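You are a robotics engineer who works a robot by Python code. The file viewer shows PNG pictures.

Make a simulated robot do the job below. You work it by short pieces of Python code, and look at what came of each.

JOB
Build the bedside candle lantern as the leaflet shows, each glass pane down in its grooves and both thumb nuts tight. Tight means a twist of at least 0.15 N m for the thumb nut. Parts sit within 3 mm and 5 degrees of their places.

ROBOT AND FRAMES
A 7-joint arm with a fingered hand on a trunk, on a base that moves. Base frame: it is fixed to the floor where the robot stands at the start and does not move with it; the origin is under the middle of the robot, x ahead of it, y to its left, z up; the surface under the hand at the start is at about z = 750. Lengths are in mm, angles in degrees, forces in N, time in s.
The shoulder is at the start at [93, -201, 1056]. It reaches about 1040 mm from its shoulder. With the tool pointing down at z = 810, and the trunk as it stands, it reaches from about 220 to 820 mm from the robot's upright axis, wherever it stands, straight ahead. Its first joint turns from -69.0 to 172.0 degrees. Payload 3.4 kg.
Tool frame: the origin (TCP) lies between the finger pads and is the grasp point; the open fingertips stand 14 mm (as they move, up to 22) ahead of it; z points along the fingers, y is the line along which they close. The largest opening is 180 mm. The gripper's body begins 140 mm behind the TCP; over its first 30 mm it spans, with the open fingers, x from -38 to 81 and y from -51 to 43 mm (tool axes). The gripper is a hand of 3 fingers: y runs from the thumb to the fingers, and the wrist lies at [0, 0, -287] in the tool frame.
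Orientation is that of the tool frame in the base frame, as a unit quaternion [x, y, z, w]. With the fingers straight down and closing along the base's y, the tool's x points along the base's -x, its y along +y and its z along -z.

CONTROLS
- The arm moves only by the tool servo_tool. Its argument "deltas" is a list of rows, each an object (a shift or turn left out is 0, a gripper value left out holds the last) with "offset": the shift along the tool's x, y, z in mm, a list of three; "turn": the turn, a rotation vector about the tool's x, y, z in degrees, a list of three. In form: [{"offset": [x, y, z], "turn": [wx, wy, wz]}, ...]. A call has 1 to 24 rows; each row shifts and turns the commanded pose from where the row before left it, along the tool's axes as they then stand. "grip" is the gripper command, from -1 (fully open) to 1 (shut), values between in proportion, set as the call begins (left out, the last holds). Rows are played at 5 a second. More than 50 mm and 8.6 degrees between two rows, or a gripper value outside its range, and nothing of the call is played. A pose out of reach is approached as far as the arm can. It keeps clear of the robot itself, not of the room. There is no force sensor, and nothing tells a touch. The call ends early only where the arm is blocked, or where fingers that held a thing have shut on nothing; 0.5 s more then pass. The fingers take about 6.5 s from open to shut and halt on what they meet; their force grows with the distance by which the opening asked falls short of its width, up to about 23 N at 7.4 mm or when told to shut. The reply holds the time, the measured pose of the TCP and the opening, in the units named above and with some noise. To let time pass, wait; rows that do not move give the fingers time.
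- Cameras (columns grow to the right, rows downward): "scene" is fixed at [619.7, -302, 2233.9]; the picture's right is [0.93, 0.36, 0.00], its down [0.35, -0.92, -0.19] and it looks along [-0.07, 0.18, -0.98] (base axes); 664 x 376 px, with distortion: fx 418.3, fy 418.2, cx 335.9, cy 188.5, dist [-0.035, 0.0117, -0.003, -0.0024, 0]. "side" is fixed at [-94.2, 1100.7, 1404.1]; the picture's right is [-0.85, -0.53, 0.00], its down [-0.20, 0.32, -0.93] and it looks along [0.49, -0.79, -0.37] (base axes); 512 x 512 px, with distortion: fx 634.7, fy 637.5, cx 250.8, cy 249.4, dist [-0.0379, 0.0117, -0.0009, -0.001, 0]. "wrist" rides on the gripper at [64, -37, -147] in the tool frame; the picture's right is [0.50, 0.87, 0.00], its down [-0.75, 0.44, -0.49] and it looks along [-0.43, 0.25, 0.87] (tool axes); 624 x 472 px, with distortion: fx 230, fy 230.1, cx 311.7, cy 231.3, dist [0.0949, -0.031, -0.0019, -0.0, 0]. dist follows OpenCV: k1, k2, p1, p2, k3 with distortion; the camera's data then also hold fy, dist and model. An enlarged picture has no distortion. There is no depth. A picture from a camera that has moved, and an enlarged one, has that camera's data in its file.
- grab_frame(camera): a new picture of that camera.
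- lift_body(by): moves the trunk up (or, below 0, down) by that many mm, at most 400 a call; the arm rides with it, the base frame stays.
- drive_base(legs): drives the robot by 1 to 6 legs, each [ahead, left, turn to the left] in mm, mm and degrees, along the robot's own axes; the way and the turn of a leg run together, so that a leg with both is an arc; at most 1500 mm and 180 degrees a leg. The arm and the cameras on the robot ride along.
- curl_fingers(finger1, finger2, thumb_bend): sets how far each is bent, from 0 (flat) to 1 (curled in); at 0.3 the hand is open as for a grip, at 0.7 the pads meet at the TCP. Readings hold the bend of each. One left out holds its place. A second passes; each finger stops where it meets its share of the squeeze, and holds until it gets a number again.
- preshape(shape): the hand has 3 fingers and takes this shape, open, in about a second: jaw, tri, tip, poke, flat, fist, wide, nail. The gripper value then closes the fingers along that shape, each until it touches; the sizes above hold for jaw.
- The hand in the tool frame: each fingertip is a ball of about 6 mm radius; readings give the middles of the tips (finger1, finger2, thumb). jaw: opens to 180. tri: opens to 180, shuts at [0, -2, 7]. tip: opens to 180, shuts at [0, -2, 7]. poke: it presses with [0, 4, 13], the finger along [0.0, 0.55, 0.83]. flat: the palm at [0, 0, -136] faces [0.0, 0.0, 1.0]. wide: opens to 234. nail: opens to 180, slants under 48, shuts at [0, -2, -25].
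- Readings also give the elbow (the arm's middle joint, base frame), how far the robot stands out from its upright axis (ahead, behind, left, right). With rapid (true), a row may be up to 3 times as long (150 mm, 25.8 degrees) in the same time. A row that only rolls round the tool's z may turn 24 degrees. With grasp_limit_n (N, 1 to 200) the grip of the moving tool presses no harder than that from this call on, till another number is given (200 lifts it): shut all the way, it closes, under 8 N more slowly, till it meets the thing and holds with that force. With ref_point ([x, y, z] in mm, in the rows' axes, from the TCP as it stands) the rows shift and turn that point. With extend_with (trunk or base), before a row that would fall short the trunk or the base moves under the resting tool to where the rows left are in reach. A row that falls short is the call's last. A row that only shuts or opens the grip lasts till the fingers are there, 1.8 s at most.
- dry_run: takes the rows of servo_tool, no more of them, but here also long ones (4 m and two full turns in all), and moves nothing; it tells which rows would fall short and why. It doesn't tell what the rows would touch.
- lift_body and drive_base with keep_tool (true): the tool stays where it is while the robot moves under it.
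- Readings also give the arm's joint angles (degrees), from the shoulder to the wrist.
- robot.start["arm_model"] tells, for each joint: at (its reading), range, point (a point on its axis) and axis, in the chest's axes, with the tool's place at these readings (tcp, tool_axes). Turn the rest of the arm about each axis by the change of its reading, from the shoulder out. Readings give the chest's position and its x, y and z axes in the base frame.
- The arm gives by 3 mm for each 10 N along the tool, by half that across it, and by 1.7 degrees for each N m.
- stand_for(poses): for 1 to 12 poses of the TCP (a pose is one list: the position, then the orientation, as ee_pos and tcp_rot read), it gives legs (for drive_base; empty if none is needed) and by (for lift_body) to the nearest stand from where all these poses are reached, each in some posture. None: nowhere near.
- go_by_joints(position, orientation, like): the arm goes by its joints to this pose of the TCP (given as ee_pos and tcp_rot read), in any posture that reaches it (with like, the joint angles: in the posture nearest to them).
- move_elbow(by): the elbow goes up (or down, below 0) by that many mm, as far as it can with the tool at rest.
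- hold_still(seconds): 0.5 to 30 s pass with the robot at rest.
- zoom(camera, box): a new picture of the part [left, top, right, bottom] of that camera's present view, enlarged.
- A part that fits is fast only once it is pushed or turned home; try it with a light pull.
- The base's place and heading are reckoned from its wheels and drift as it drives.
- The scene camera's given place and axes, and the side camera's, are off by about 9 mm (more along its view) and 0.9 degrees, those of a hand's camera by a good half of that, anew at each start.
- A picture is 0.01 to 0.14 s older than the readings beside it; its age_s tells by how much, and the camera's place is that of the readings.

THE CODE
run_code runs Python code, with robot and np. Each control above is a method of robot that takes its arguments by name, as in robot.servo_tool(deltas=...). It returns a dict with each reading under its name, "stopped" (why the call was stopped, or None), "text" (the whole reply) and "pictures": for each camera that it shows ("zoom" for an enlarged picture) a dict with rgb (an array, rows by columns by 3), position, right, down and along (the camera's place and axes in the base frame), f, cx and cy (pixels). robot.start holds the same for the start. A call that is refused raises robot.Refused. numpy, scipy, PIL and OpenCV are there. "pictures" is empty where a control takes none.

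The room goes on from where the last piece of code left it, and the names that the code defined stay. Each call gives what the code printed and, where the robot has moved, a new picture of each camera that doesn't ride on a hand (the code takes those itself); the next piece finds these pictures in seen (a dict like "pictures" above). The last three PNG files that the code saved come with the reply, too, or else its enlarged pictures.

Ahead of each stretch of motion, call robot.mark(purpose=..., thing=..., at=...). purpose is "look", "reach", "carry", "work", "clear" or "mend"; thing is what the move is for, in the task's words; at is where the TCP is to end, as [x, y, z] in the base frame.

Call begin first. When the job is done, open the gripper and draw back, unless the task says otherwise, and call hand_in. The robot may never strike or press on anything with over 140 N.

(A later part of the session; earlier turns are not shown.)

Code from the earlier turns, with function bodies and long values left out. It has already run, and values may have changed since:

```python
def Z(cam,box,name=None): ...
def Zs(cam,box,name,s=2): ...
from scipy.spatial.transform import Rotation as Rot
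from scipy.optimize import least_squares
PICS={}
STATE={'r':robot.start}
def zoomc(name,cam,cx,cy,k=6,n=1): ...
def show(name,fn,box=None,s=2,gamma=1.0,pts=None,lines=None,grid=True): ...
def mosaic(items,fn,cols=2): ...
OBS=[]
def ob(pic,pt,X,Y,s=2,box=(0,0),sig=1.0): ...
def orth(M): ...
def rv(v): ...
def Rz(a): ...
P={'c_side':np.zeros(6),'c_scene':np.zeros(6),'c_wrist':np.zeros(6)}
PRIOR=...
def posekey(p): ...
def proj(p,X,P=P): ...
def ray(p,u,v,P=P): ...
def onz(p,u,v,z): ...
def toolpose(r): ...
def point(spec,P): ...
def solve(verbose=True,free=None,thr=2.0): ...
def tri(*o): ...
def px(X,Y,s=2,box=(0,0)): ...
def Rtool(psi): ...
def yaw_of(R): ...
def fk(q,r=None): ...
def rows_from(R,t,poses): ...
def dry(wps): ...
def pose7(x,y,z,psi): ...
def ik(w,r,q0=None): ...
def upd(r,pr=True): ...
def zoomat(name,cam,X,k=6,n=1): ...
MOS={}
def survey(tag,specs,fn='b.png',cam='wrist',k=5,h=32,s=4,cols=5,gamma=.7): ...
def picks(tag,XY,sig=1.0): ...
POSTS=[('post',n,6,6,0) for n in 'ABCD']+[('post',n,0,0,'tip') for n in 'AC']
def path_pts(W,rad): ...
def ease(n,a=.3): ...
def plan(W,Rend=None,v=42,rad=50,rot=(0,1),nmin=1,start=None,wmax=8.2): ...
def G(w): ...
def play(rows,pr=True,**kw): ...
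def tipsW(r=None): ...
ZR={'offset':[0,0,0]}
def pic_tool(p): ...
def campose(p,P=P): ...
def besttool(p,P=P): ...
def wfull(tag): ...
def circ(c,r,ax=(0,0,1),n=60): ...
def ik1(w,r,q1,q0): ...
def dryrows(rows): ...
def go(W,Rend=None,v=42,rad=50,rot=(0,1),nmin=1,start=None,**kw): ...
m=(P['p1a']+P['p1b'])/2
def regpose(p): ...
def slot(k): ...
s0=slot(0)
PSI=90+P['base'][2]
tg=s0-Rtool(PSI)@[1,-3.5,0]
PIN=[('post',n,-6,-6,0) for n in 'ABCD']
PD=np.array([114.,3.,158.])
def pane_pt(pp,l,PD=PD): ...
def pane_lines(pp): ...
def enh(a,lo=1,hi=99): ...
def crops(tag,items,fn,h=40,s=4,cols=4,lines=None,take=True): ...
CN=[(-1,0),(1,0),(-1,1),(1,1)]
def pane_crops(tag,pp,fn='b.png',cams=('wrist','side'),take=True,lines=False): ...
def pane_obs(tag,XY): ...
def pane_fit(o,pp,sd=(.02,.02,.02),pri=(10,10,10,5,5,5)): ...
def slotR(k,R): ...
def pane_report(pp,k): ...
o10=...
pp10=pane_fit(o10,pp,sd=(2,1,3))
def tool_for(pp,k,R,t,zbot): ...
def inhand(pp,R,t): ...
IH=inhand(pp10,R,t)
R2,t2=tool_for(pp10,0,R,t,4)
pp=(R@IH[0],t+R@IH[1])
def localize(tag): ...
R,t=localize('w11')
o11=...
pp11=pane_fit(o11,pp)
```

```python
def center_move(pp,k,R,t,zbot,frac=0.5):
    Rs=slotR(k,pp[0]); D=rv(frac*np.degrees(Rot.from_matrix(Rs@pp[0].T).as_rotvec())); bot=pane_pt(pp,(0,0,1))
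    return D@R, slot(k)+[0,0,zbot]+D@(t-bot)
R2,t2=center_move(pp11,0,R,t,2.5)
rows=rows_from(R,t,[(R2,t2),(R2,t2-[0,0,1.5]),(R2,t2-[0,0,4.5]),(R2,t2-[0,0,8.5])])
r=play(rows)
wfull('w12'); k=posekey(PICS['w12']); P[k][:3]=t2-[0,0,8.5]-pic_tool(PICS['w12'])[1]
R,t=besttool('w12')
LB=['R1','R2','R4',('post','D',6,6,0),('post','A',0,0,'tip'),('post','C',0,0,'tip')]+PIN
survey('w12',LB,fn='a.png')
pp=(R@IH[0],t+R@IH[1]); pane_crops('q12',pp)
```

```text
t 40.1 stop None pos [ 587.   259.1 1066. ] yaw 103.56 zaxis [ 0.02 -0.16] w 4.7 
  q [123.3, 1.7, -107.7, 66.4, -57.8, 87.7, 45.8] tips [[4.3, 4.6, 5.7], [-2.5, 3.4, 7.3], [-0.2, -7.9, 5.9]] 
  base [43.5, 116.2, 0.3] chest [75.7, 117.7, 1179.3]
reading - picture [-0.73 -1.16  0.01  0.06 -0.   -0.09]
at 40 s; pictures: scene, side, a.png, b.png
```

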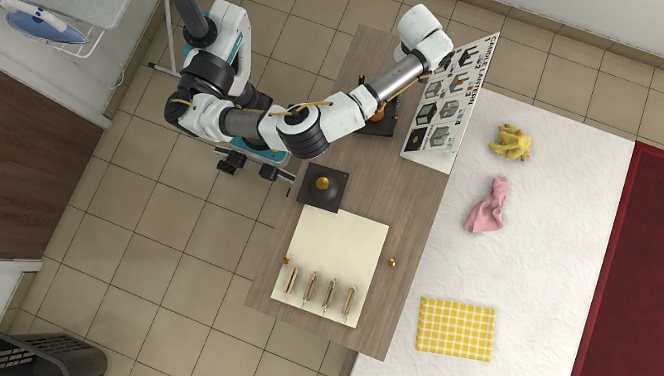

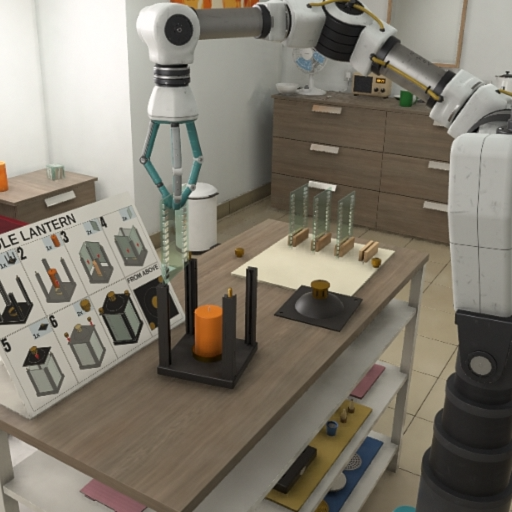

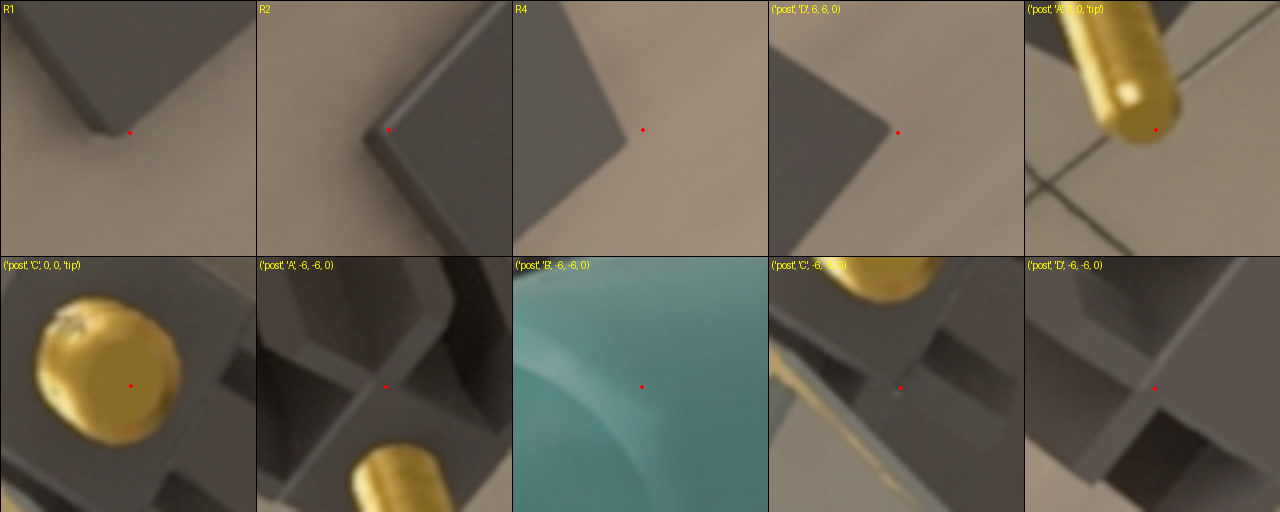

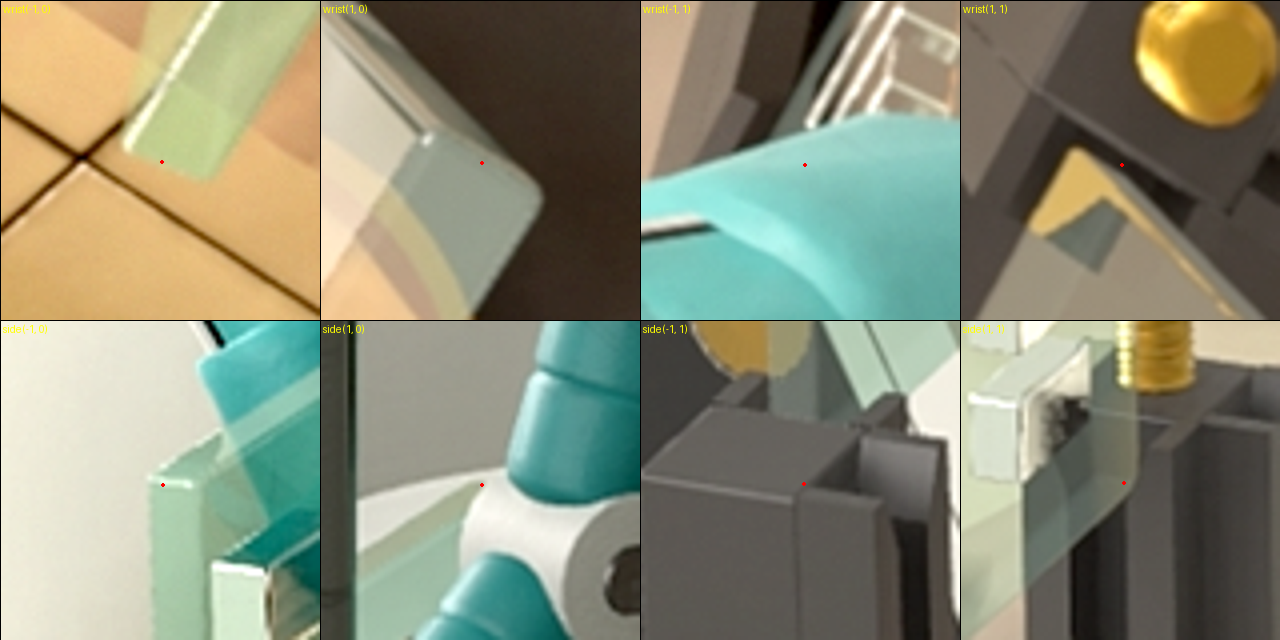

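```python
picks('w12',[(117,138),(379,133),(629,142),(893,127),(1143,122),(122,380),(374,379,1.5),(896,392),(1137,392)])
R,t=localize('w12')
o12=pane_obs('q12',[(120,151,-1),(210,184,1),(423,130,-1),(547,200,1),(1075,145,-1),(148,476,-1),(199,481,1)])
pp12=pane_fit(o12,pp); pane_report(pp12,0)
from scipy.optimize import minimize_scalar
for sp,XY in [(('B',-12,6),(33,833)),(('B',-12,-6),(67,796)),(('C',6,-12),(238,440)),(('C',-6,-12),(310,450)),(('A',6,6),(794,981))]:
    s=minimize_scalar(lambda z:np.sum((proj('s5f',point(('post',)+sp+(z,),P))-px(*XY))**2),(-170,-150)); print(sp,s.x,s.fun**.5)
IH=inhand(pp12,R,t)
R2,t2=tool_for(pp12,0,R,t,-80); print(t2-t)
r=go([t2],R2,v=14,start=(R,t))
def after(tag,R2,t2,fn='a.png',L=None):
    wfull(tag); k=posekey(PICS[tag]); P[k][:3]=t2-pic_tool(PICS[tag])[1]; P[k][3:]=[-.08,-.02,.09]
    survey(tag,L or LB,fn=fn); return besttool(tag)
R,t=after('w13',R2,t2)
pp=(R@IH[0],t+R@IH[1]); pane_crops('q13',pp)
```

```text
loc [-0.78 -1.73  0.25  0.05  0.02  0.05] res [ 0.3 -0.3  0.4  0.3 -0.4 -0.2 -2.2  1.2  0.4  0.4  0.2  0.9  0.2  0.3 -0.6 -1.7  1.5 -1.2]
res [ 0.1 -1.3  1.1 -0.3  0.5  0.1 -1.1  0.8 -0.   0.1 -0.2 -1.1 -0.3 -0.6] 
 dims [113.4    3.85 157.1 ] sd [0.06 0.06 0.13 0.09 0.08 0.06 0.02 0.02 0.02]
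(-1, 0) [ -56.78    1.08 -151.9 ]
(1, 0) [  56.62    0.86 -151.93]
(-1, 1) [-56.75  -0.2    5.19]
(1, 1) [56.65 -0.41  5.16]
rot [ 0.46  0.01 -0.11] half gap 58.198987051346364
('B', -12, 6) -159.18321093596745 0.795318583095326
('B', -12, -6) -159.71156214035835 1.3097382232143875
('C', 6, -12) -159.335272809995 1.3117852896127167
('C', -6, -12) -158.98191658371232 1.3512846637668967
('A', 6, 6) -158.88977280837614 0.5780138351385887
[  0.83   0.14 -74.8 ]
8 rows to [587.79 258.67 991.43]
t 42.1 stop None pos [588.5 257.8 990.5] yaw 103.81 zaxis [-0.53 -0.31] w 4.7 
  q [117.8, 1.9, -110.1, 69.8, -61.5, 81.8, 47.8] tips [[4.3, 4.6, 5.7], [-2.5, 3.4, 7.3], [-0.2, -7.9, 5.9]] 
  base [43.5, 116.2, 0.3] chest [75.7, 117.7, 1179.3]
reading - picture [-0.1  -2.66 -0.98 -0.04 -0.05  0.19]
at 42 s; pictures: scene, side, a.png, b.png
```

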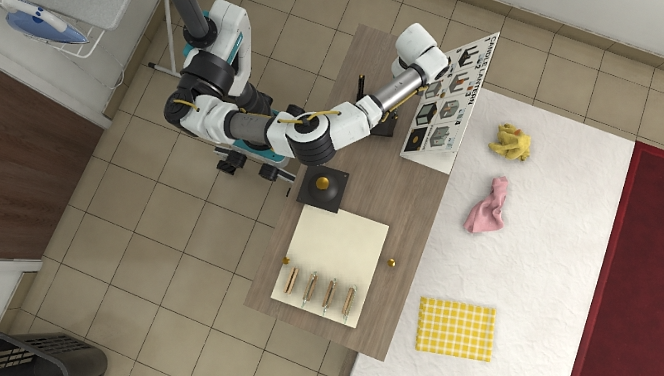

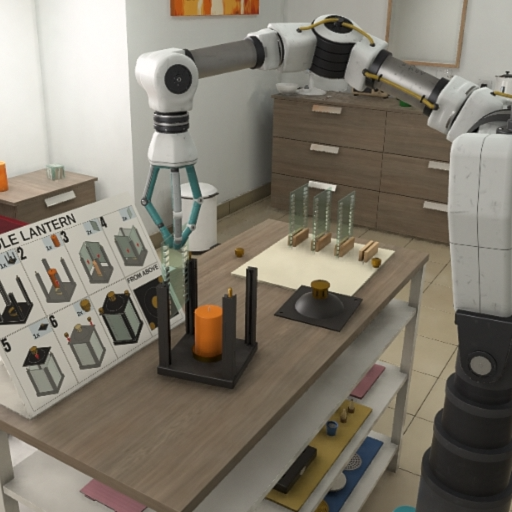

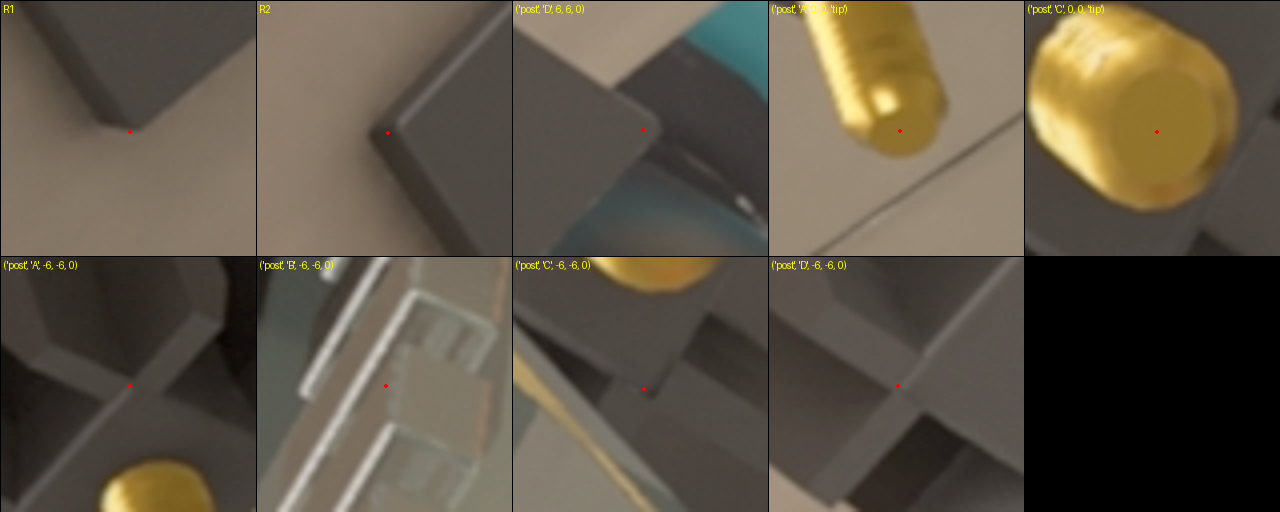

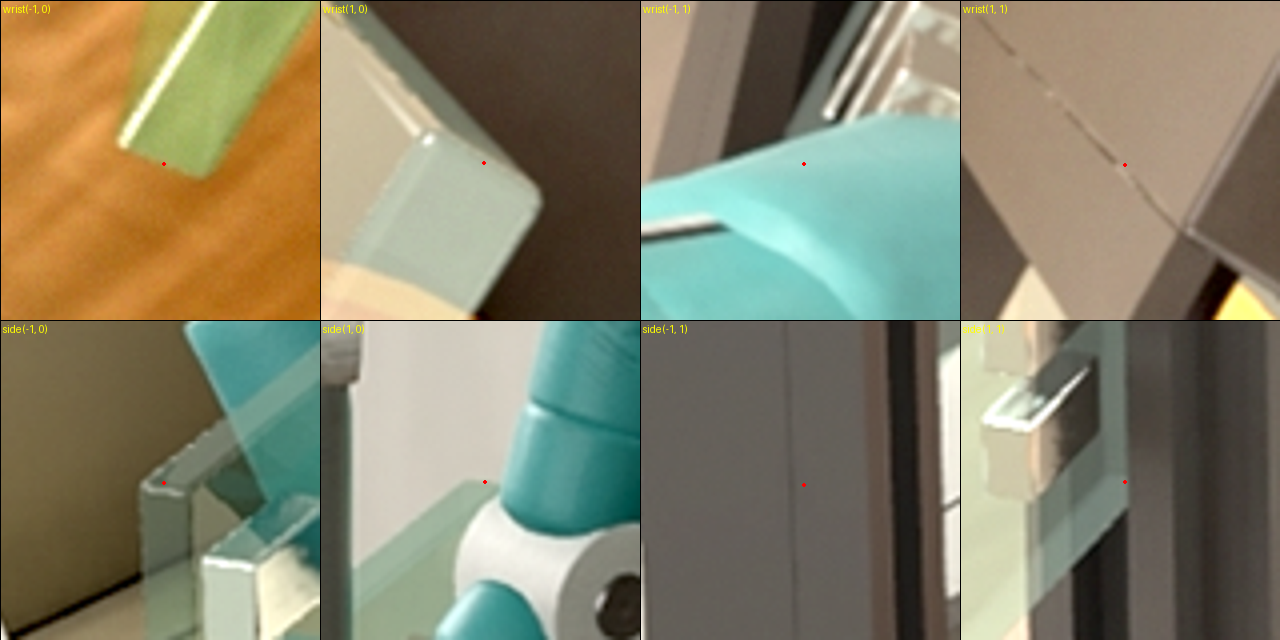

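```python
t3=t2-[0,0,78.9]
r=go([t3],R2,v=16,start=(R2,t2))
robot.mark(purpose="clear",thing="glass pane 1",at=[float(t3[0]),float(t3[1]),985.])
r=play([ZR],grip=G(38))
zoomat('s14','side',np.r_[P['base'][:2],855],3.6,3); pp=(R2@IH[0],t3+R2@IH[1]); show('s14','a.png',gamma=.7)
wfull('w14'); show('w14','b.png')
```

```text
7 rows to [587.79 258.67 912.53]
t 44.4 stop None pos [586.9 259.6 911.3] yaw 103.81 zaxis [-0.53 -0.31] w 4.8 
  q [112.0, 1.5, -113.1, 71.7, -65.9, 75.6, 49.7] tips [[4.3, 4.6, 5.7], [-2.5, 3.4, 7.3], [-0.2, -7.9, 5.9]] 
  base [43.6, 116.2, 0.3] chest [75.6, 117.7, 1179.3]
t 45.8 stop None pos [587.1 259.2 909.7] yaw 103.81 zaxis [-0.53 -0.31] w 39.8 
  q [111.8, 1.5, -113.2, 71.8, -66.0, 75.5, 49.8] tips [[21.9, 13.8, 7.7], [-21.7, 12.9, 6.6], [-0.3, -25.7, 7.1]] 
  base [43.5, 116.2, 0.3] chest [75.5, 117.7, 1179.3]
reading - picture [-0.54 -1.07 -0.8  -0.06  0.06  0.14]
at 46 s; pictures: scene, side, a.png, b.png
```

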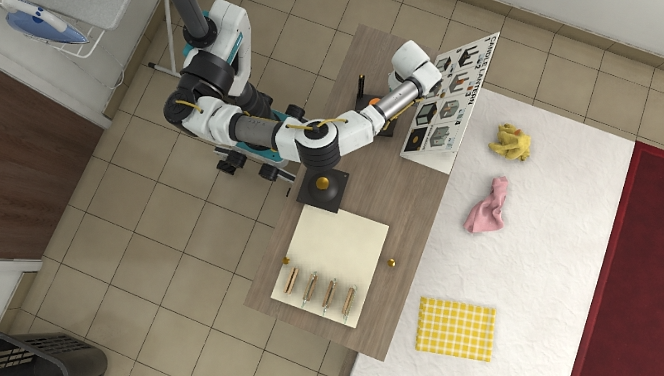

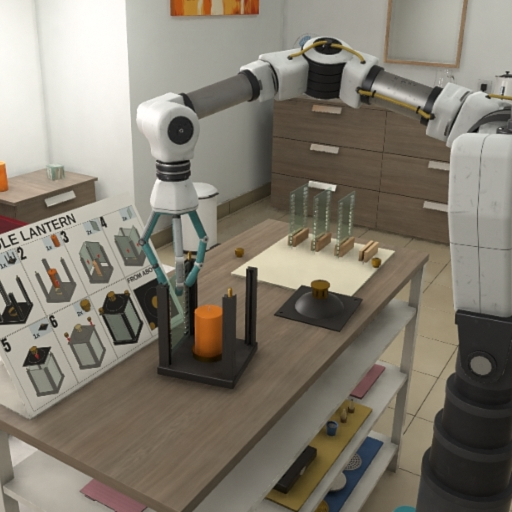

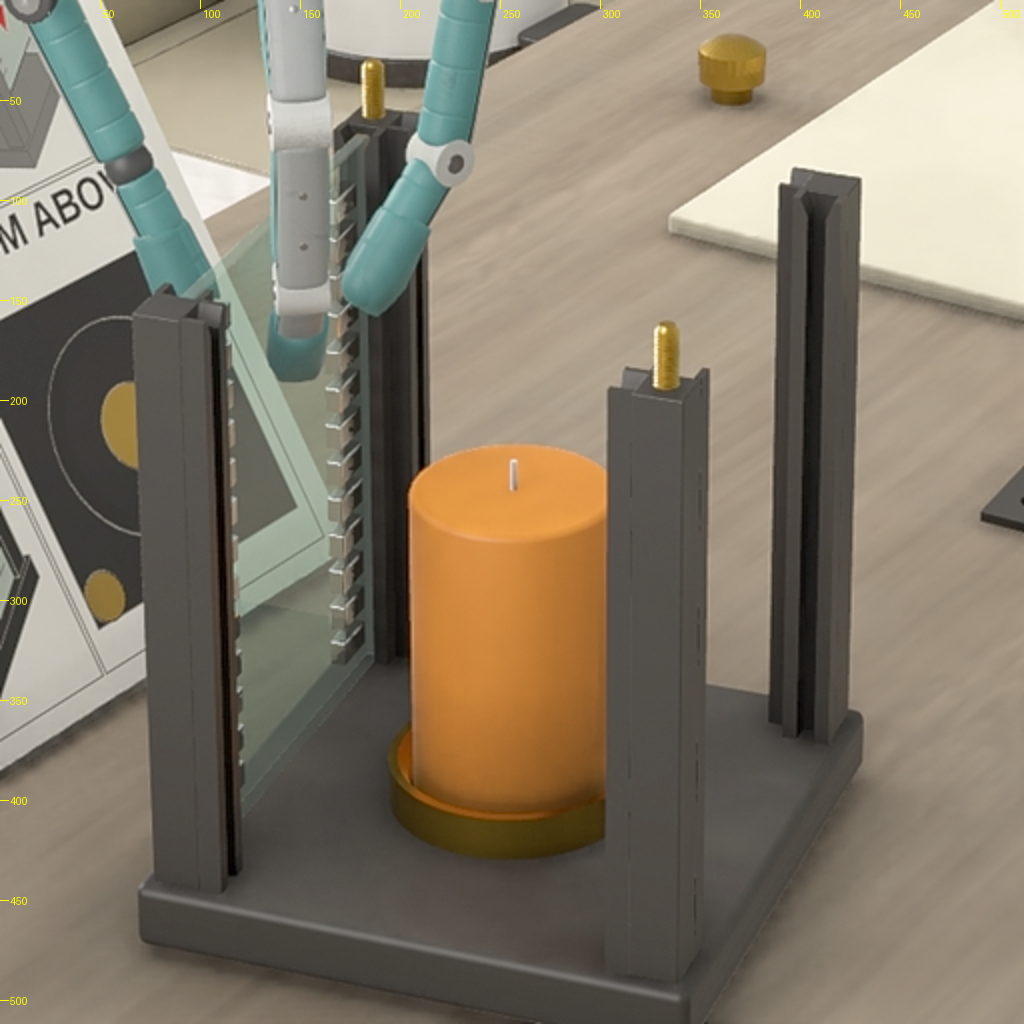

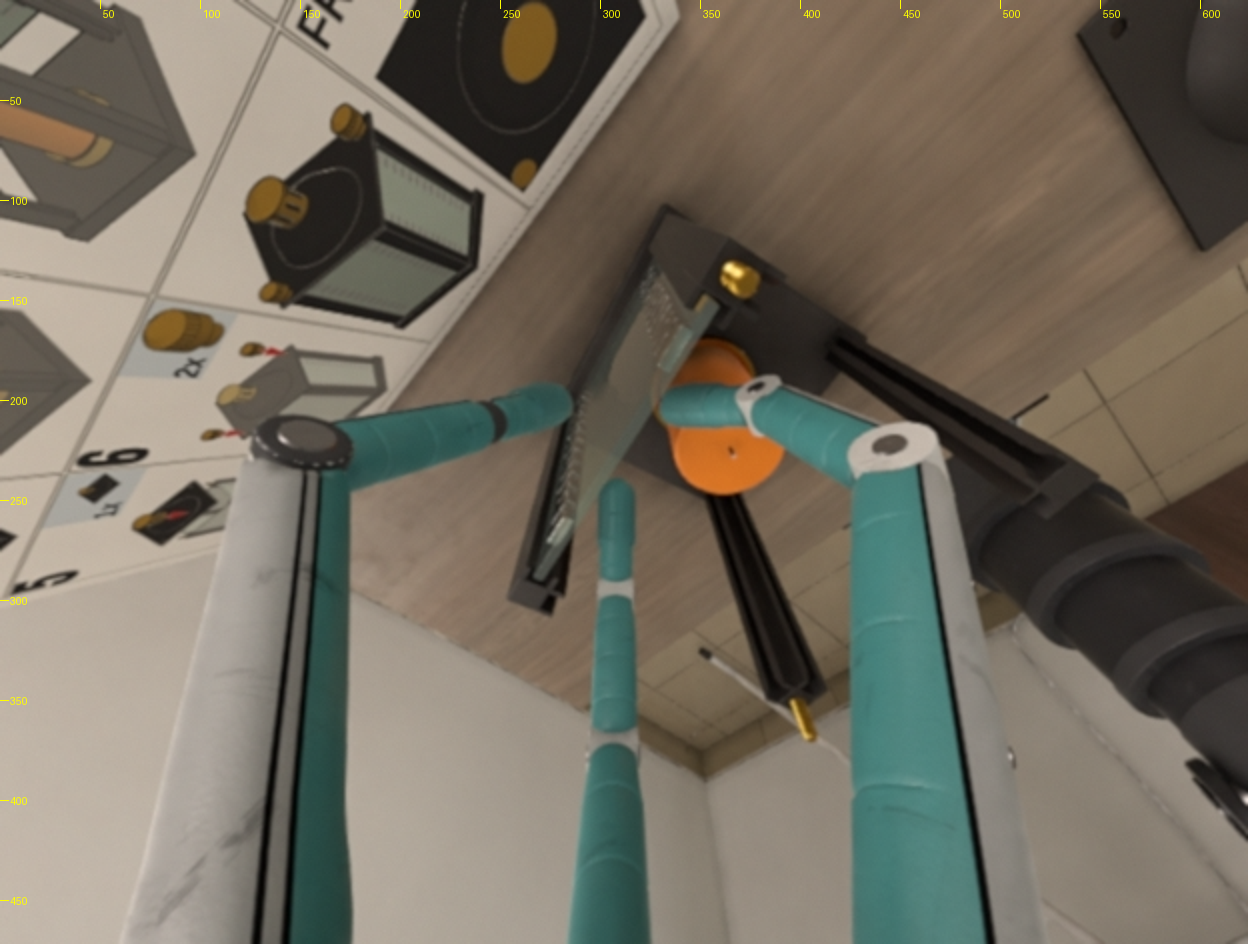

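```python
def to_pane(i,tag):
    global m,PSI,tg
    a_,b_=P[f'p{i}a'],P[f'p{i}b']; m=(a_+b_)/2; PSI=92.55; tg=m+Rtool(PSI)@[0,2.3,0]
    robot.mark(purpose="reach",thing=f"glass pane {i}",at=[float(tg[0]),float(tg[1]),901.5])
    R,t=toolpose(STATE['r'])
    r=go([[t[0],t[1],995],[tg[0],tg[1]+10,985],[tg[0],tg[1],940]],PSI,v=48,rad=[40,40],rot=(.15,.9))
    wfull(tag); P[posekey(PICS[tag])][:3]+=[0,1.8,0]
    survey(tag,['R1','R3','R4','H4','M1','M2',('tab','T1'),('tab','T2'),f'p{i}a',f'p{i}b'],h=40,cols=4)
to_pane(2,'w15')
zoomat('t15','scene',np.r_[P['base'][:2],860],5.3,3); show('t15','a.png',gamma=.7)
```

```text
22 rows to [ 547.12 -416.7   940.  ]
t 51.1 stop None pos [ 543.5 -417.2  939.4] yaw 92.11 zaxis [ 0. -0.] w 39.7 
  q [129.5, 78.2, -124.0, 81.8, -83.7, 90.9, -0.6] tips [[21.9, 13.8, 7.7], [-21.7, 12.9, 6.6], [-0.3, -25.7, 7.1]] 
  base [43.5, 116.2, 0.3] chest [74.4, 111.3, 1179.1]
reading - picture [ 0.24 -1.5  -1.7  -0.14 -0.07  0.06]
at 51 s; pictures: scene, side, b.png, a.png
```

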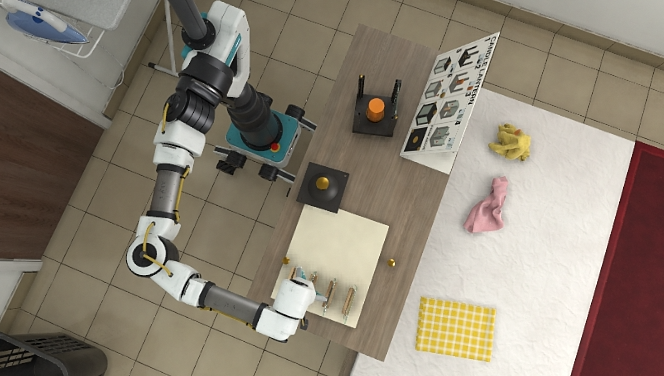

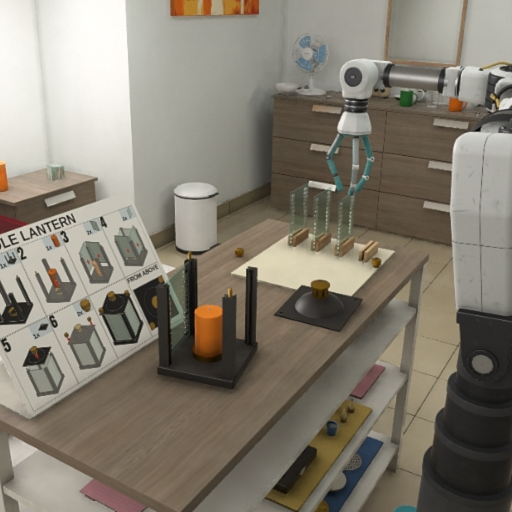

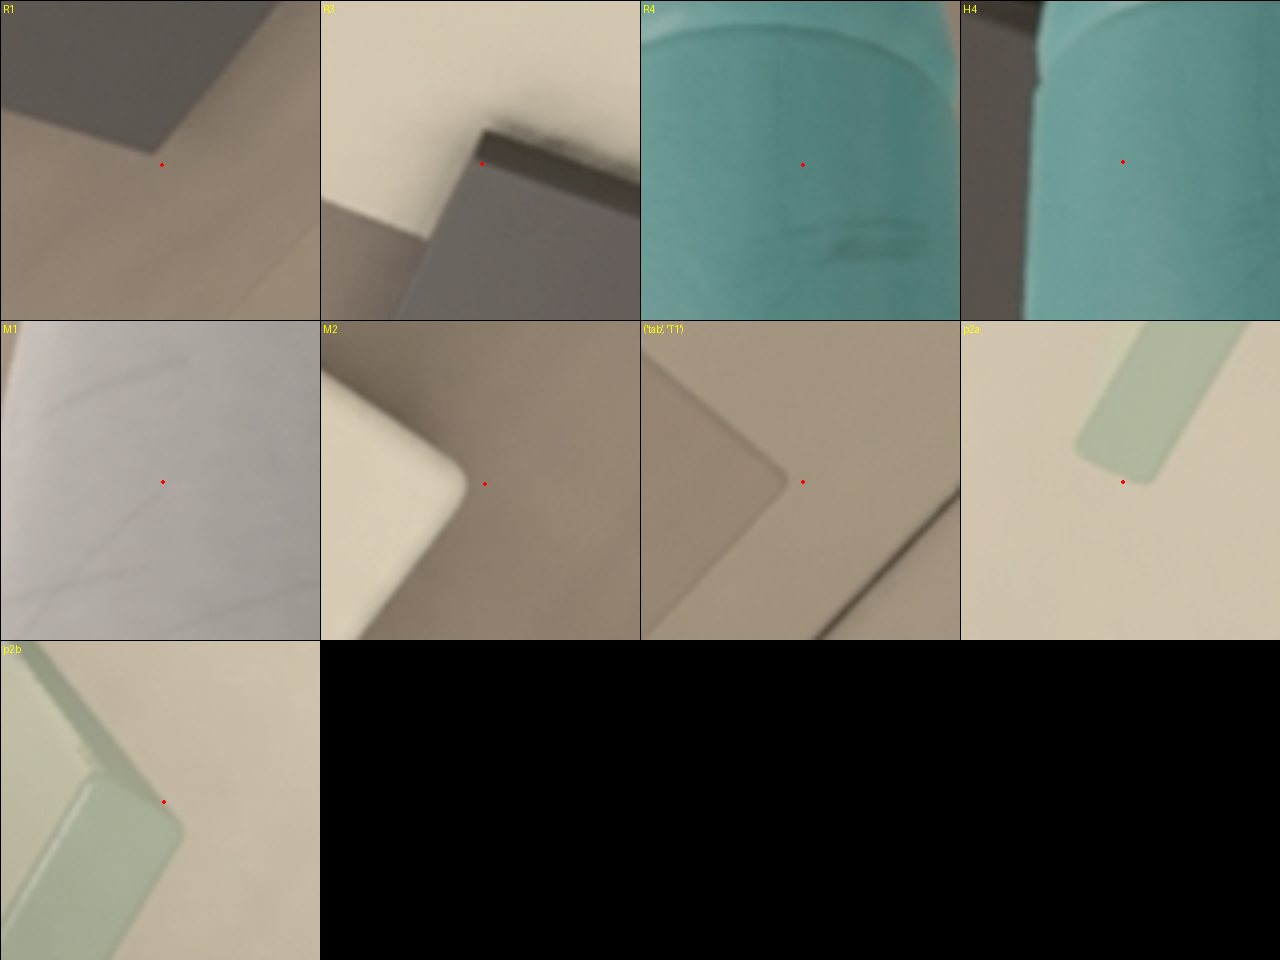

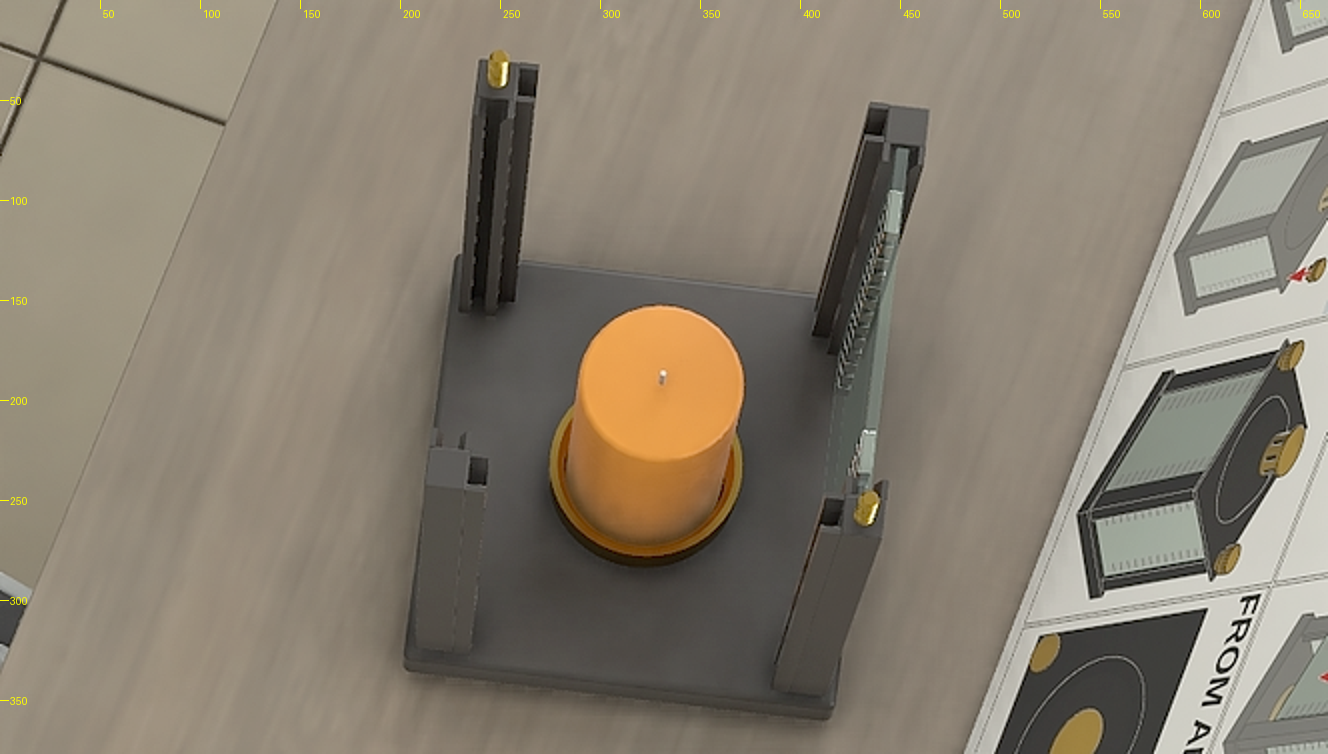

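```python
picks('w15',[(154,156),(473,157),(474,480,4),(791,480),(1111,468),(140,797)])
def grab_pane(i,tag):
    solve(free=[posekey(PICS[tag]),f'p{i}a',f'p{i}b'],thr=4)
    a_,b_=P[f'p{i}a'],P[f'p{i}b']; R,t=besttool(tag); print(t,R.T@(a_-t),R.T@(b_-t),np.linalg.norm(a_-b_))
    m=(a_+b_)/2; PSI=np.degrees(np.arctan2(*(a_-b_)[[1,0]])); tg=m+Rtool(PSI)@[0,2.2,0]; tg[2]=901.5; print(PSI)
    assert np.linalg.norm((tg-t)[:2])<8 and abs(PSI-92.6)<1.5
    go([np.r_[tg[:2],925],tg],PSI,v=14,rad=8,rot=(0,.4),start=(R,t))
    play([ZR],grip=1,grasp_limit_n=16)
    wfull(tag+'g'); zoomc(tag+'gf','wrist',308,205,2.7,3); show(tag+'gf','a.png')
    return Rtool(PSI),tg
Rg,tgp=grab_pane(2,'w15')
```

```text
rms 0.6247040235884295
[ 542.71 -414.88  940.66] [-54.81  -6.27  24.72] [58.84 -7.13 24.53] 113.6561640187467
92.5547980989421
4 rows to [ 547.26 -416.69  901.5 ]
t 52.5 stop None pos [ 547.2 -419.5  901.7] yaw 92.43 zaxis [-0.08  0.08] w 39.7 
  q [124.9, 78.0, -124.6, 81.3, -83.5, 85.9, -1.5] tips [[21.9, 13.8, 7.7], [-21.7, 12.9, 6.6], [-0.3, -25.7, 7.1]] 
  base [43.5, 116.2, 0.3] chest [74.4, 111.4, 1179.1]
t 54.8 stop None pos [ 547.3 -419.1  900.8] yaw 92.43 zaxis [-0.09  0.24] w 2.0 
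  q [124.9, 78.0, -124.6, 81.3, -83.5, 85.9, -1.5] tips [[3.9, 3.9, 7.2], [-2.9, 4.0, 6.8], [0.2, -7.2, 6.3]] 
  base [43.5, 116.2, 0.3] chest [74.6, 111.2, 1179.1]
reading - picture [ 0.97 -1.2  -0.96  0.02 -0.09 -0.21]
at 55 s; pictures: scene, side, a.png
```

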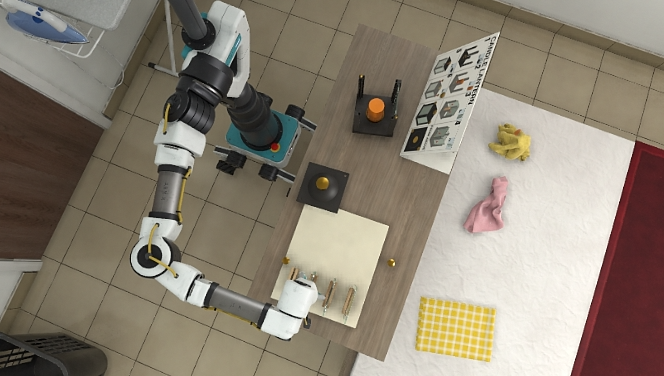

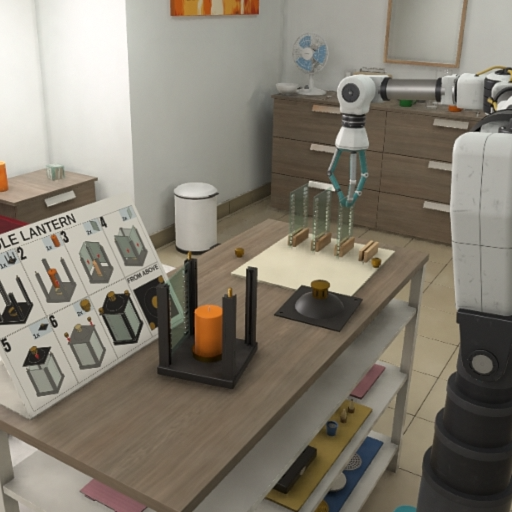

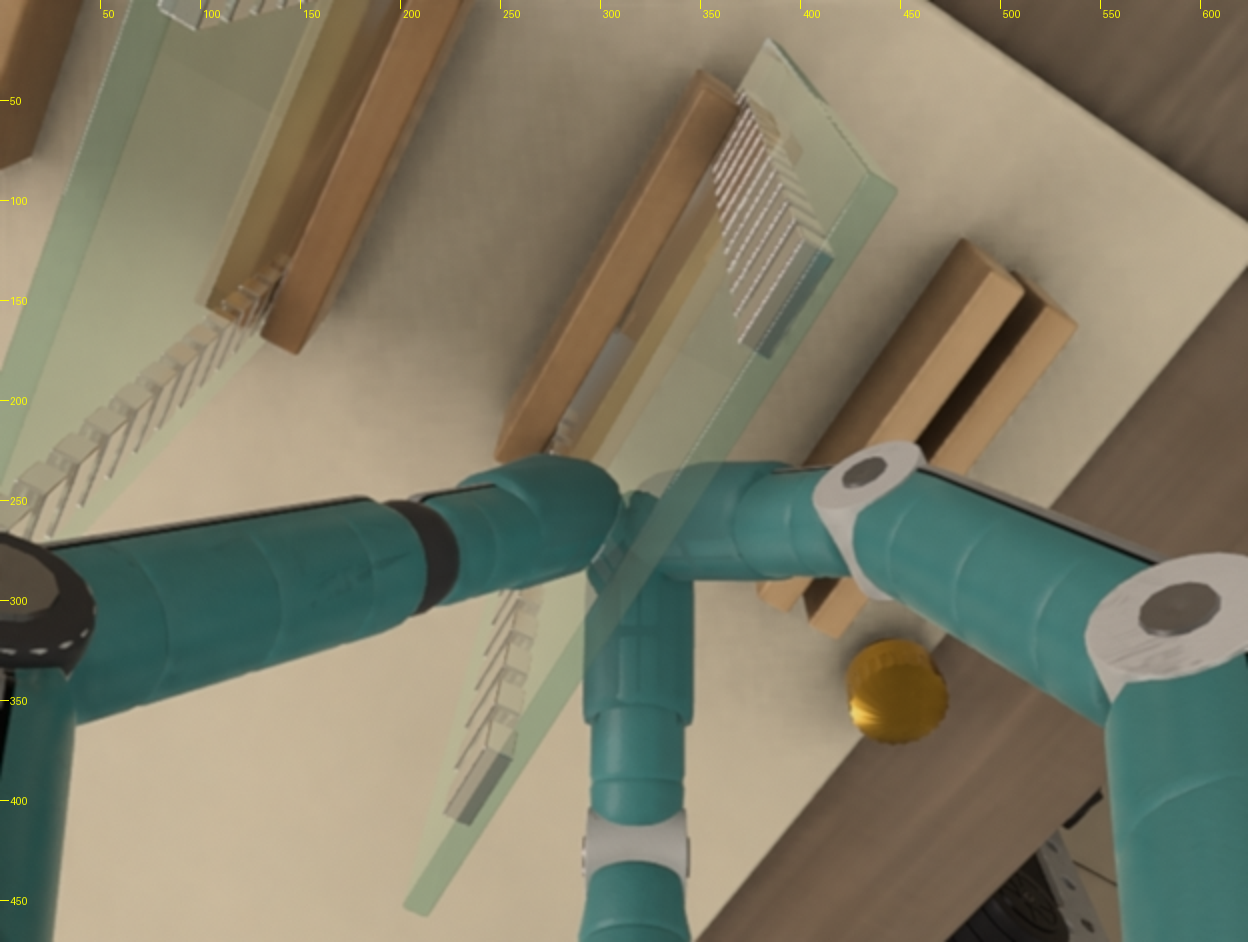

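```python
def ease(n,a=None):
    a=min(.3,4.5/n)
    t=(np.arange(2000)+.5)/2000; v=np.minimum(1,np.minimum(t,1-t)/a); v=.12+.88*v; s=np.r_[0,np.cumsum(v)]; s/=s[-1]
    return np.interp(np.arange(1,n+1)/n,np.linspace(0,1,2001),s)
def carry_pane(i,k,psi,tag,mid):
    global pp,R,t
    s=slot(k); tg=s-Rtool(psi)@[0,-2.5,0]
    robot.mark(purpose="carry",thing=f"glass pane {i}",at=[float(tg[0]),float(tg[1]),912.5])
    t=tgp
    go([t+[0,0,85],mid,[tg[0],tg[1],1112],[tg[0],tg[1],1097]],psi,v=49,rad=[45,70,15],rot=(.25,.95),start=(Rg,tgp))
    wfull(tag); P[posekey(PICS[tag])][:3]+=[0,-1,0]
    survey(tag,['R1','R2','R3','R4','M1',('tab','T3')]+POSTS+PIN,fn='a.png',cols=4)
    R,t=besttool(tag); pp=(R,t+R@[0,-2.2,-15.5]); pane_crops('q'+tag,pp)
    zoomat('s'+tag,'side',s+[0,0,80],3.3,3); show('s'+tag,'c.png',gamma=.8)
carry_pane(2,1,180+P['base'][2],'w16',[525,60,1115])
```

```text
22 rows to [ 512.75  301.38 1097.  ]
t 60.2 stop None pos [ 511.9  299.9 1099. ] yaw -165.41 zaxis [-0.08 -0.24] w 1.9 
  q [123.5, -0.8, -97.4, 71.8, -60.7, 92.2, -33.4] tips [[3.9, 3.9, 7.2], [-2.9, 4.0, 6.8], [0.2, -7.2, 6.3]] 
  base [43.5, 116.1, 0.3] chest [74.7, 117.3, 1179.4]
reading - picture [-0.42 -1.03 -0.94 -0.08 -0.02 -0.07]
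at 60 s; pictures: scene, side, a.png, b.png, c.png
```

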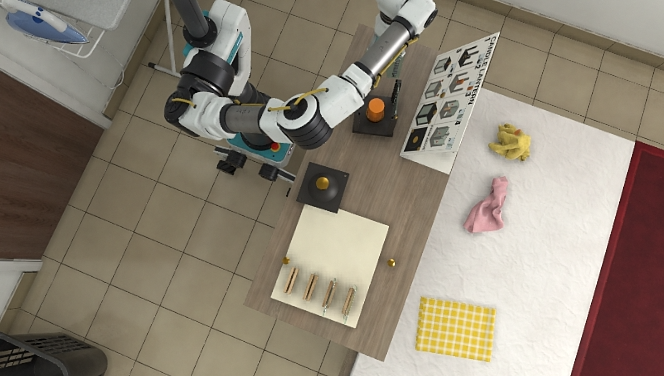

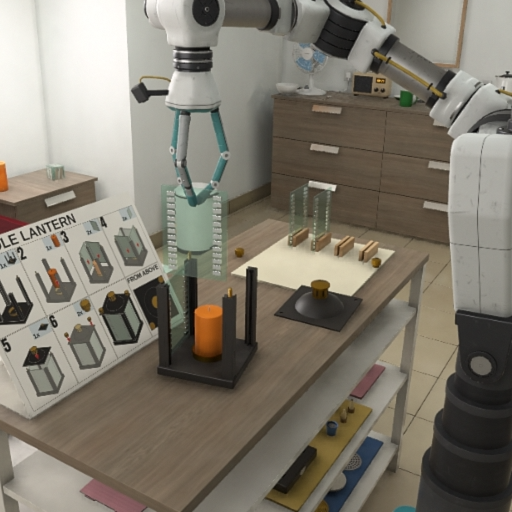

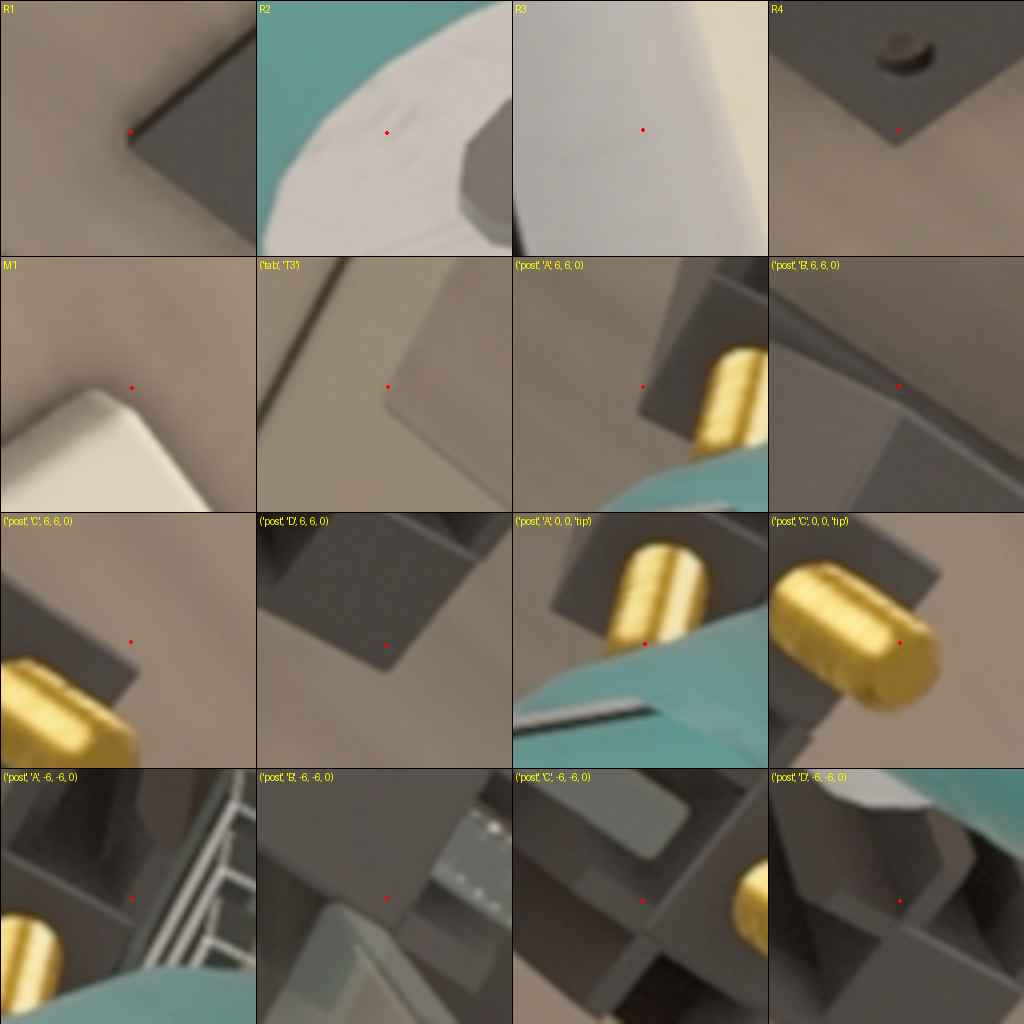

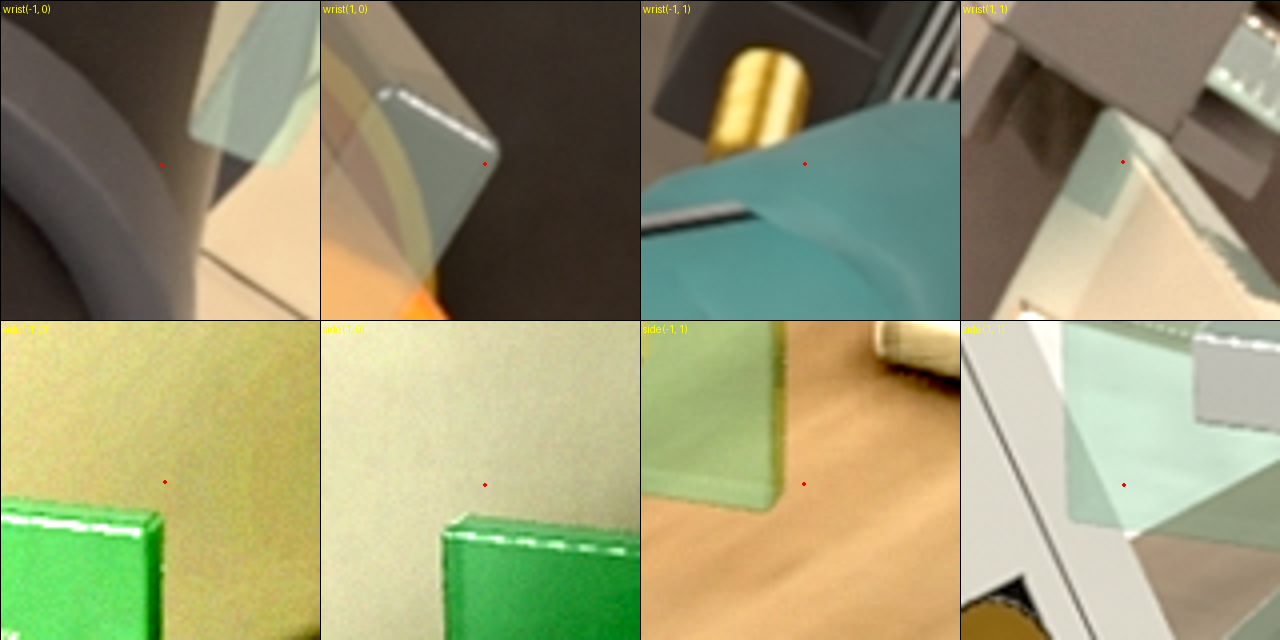

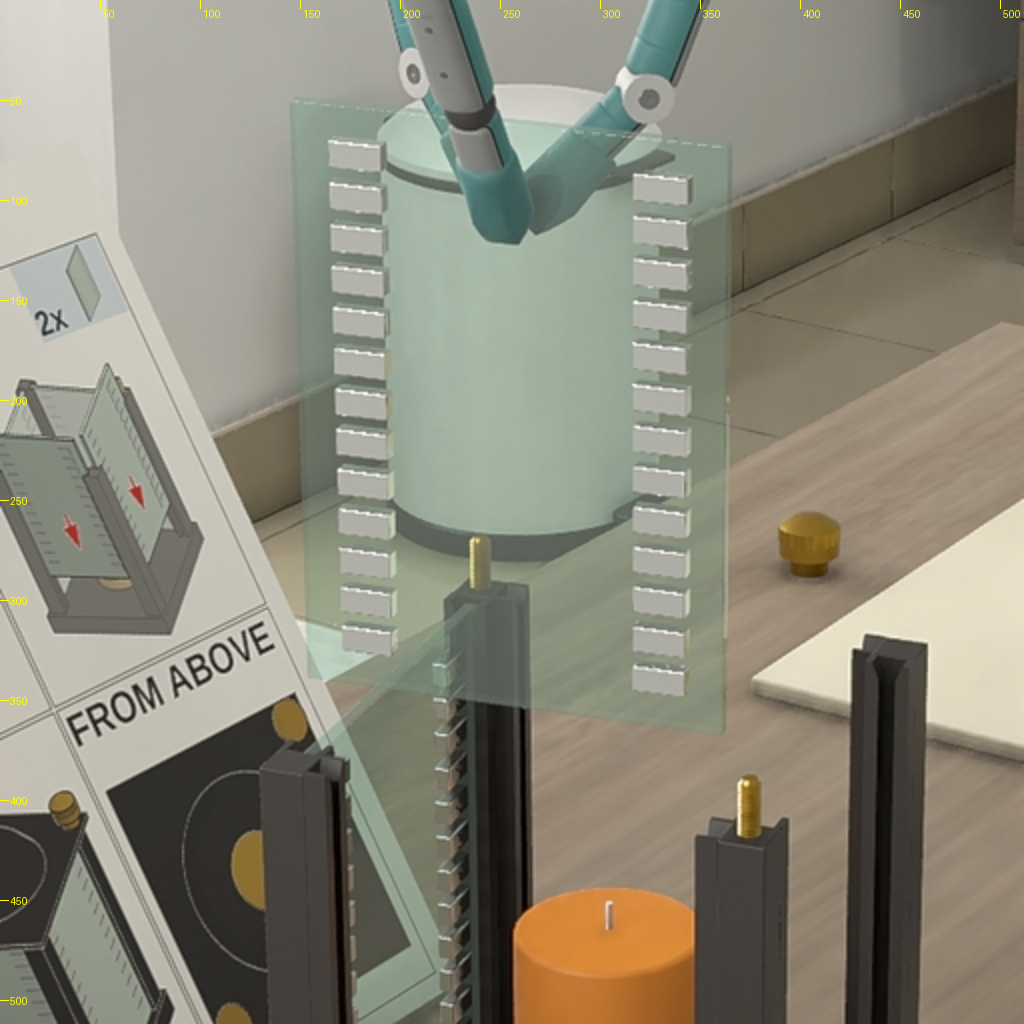

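```python
picks('w16',[(126,147),(897,147),(127,405,3),(382,402),(637,412),(902,407),(140,673),(385,674),(903,673),(135,926,1.5),(647,933),(899,924)])
import time; t0=time.time(); SD=solve(thr=3); print(time.time()-t0)
for k in P:
    if k[0] in 'cbz' or k==posekey(PICS['w16']): print(k,P[k],SD[k])
R,t=besttool('w16')
o=pane_obs('qw16',[(187,136,-1),(277,170,1),(385,86,-1),(504,154,1),(1108,105,-1),(144,534,-1),(162,514,1),(443,533,-1),(463,513,1),(768,512,-1),(785,490,1),(1067,521,-1)])
pq=pane_fit(o,pp,sd=(2,1,3)); pq=pane_fit(o,pp); pane_report(pq,1); IH=inhand(pq,R,t); print(IH[1],np.degrees(Rot.from_matrix(IH[0]).as_rotvec()))
```

```text
rms 0.6219373569175025
  out w4_13 ('post', 'C', 6, 6, 0) [318. 240.] [0.12 3.45]
8.551411867141724
c_side [-2.54  0.59 10.81  0.34  0.43 -1.  ] [2.02 1.36 2.28 0.04 0.09 0.06]
c_scene [ 7.17 -1.44  4.67 -0.71 -1.37 -0.42] [2.44 2.2  2.29 0.08 0.1  0.09]
c_wrist [ 2.   -1.88 -1.49  0.03  0.31 -0.21] [0.8  0.83 1.06 0.05 0.07 0.09]
ztab [750.71] [1.3]
base [527.83 241.61  14.4 ] [0.74 0.74 0.1 ]
bdim [ 64.21 930.13  16.24] [0.11 1.17 0.13]
n_565.0_353.1_1247.1 [ 0.18 -0.28 -2.07 -0.05 -0.02  0.01] [1.05 0.96 0.51 0.07 0.09 0.06]
res [-0.3 -0.7  0.4 -0.1  0.1 -0.3 -0.1  0.1 -0.1  0.3  0.6 -1.1  0.3  0.3 -0.4 -0.8  0.3  0.9 -0.   0.2 -0.2  0.2  0.1 -0.4] 
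 dims [113.55   3.82 156.82] sd [0.06 0.07 0.09 0.09 0.04 0.07 0.11 0.12 0.2 ]
res [-0.1 -0.8  0.7 -0.2 -0.4 -0.1 -0.4  0.4  0.4  0.7  0.  -1.5 -0.2 -0.2 -0.4 -1.2  0.4  0.5 -0.3  0.7 -0.5  0.6  0.6  0.2] 
 dims [113.4    3.85 157.1 ] sd [0.05 0.07 0.08 0.07 0.04 0.06 0.02 0.02 0.02]
(-1, 0) [ -56.26    4.1  -181.71]
(1, 0) [  57.04   -0.54 -182.64]
(-1, 1) [-54.9    5.93 -24.63]
(1, 1) [ 58.4    1.29 -25.56]
rot [-0.68  0.48 -2.34] half gap 58.2086694544106
[  0.52  -1.38 -14.43] [-0.5   0.62 -2.06]
at 60 s; pictures: none, as the robot has not moved
```

```python
R2,t2=tool_for(pq,1,R,t,4); print(t2-t)
r=go([np.r_[t2[:2],t[2]-7],t2],R2,v=8,rad=4,rot=(0,.4),start=(R,t))
LB1=['R1','R4',('tab','T3')]+[('post',n,6,6,0) for n in 'ABCD']+[('post','C',0,0,'tip')]+PIN[2:]
R,t=after('w17',R2,t2,L=LB1)
pp=(R@IH[0],t+R@IH[1]); pane_crops('q17',pp)
```

```text
[ -1.04   1.77 -21.08]
4 rows to [ 511.47  302.43 1076.79]
t 61.4 stop None pos [ 511.2  299.3 1074.1] yaw -168.07 zaxis [-0.83  0.26] w 1.9 
  q [121.7, -0.3, -98.3, 73.5, -61.3, 90.0, -30.2] tips [[3.9, 3.9, 7.2], [-2.9, 4.0, 6.8], [0.2, -7.2, 6.3]] 
  base [43.5, 116.2, 0.3] chest [74.8, 117.2, 1179.4]
reading - picture [-0.84 -2.72 -1.87 -0.15 -0.   -0.12]
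at 61 s; pictures: scene, side, a.png, b.png
```

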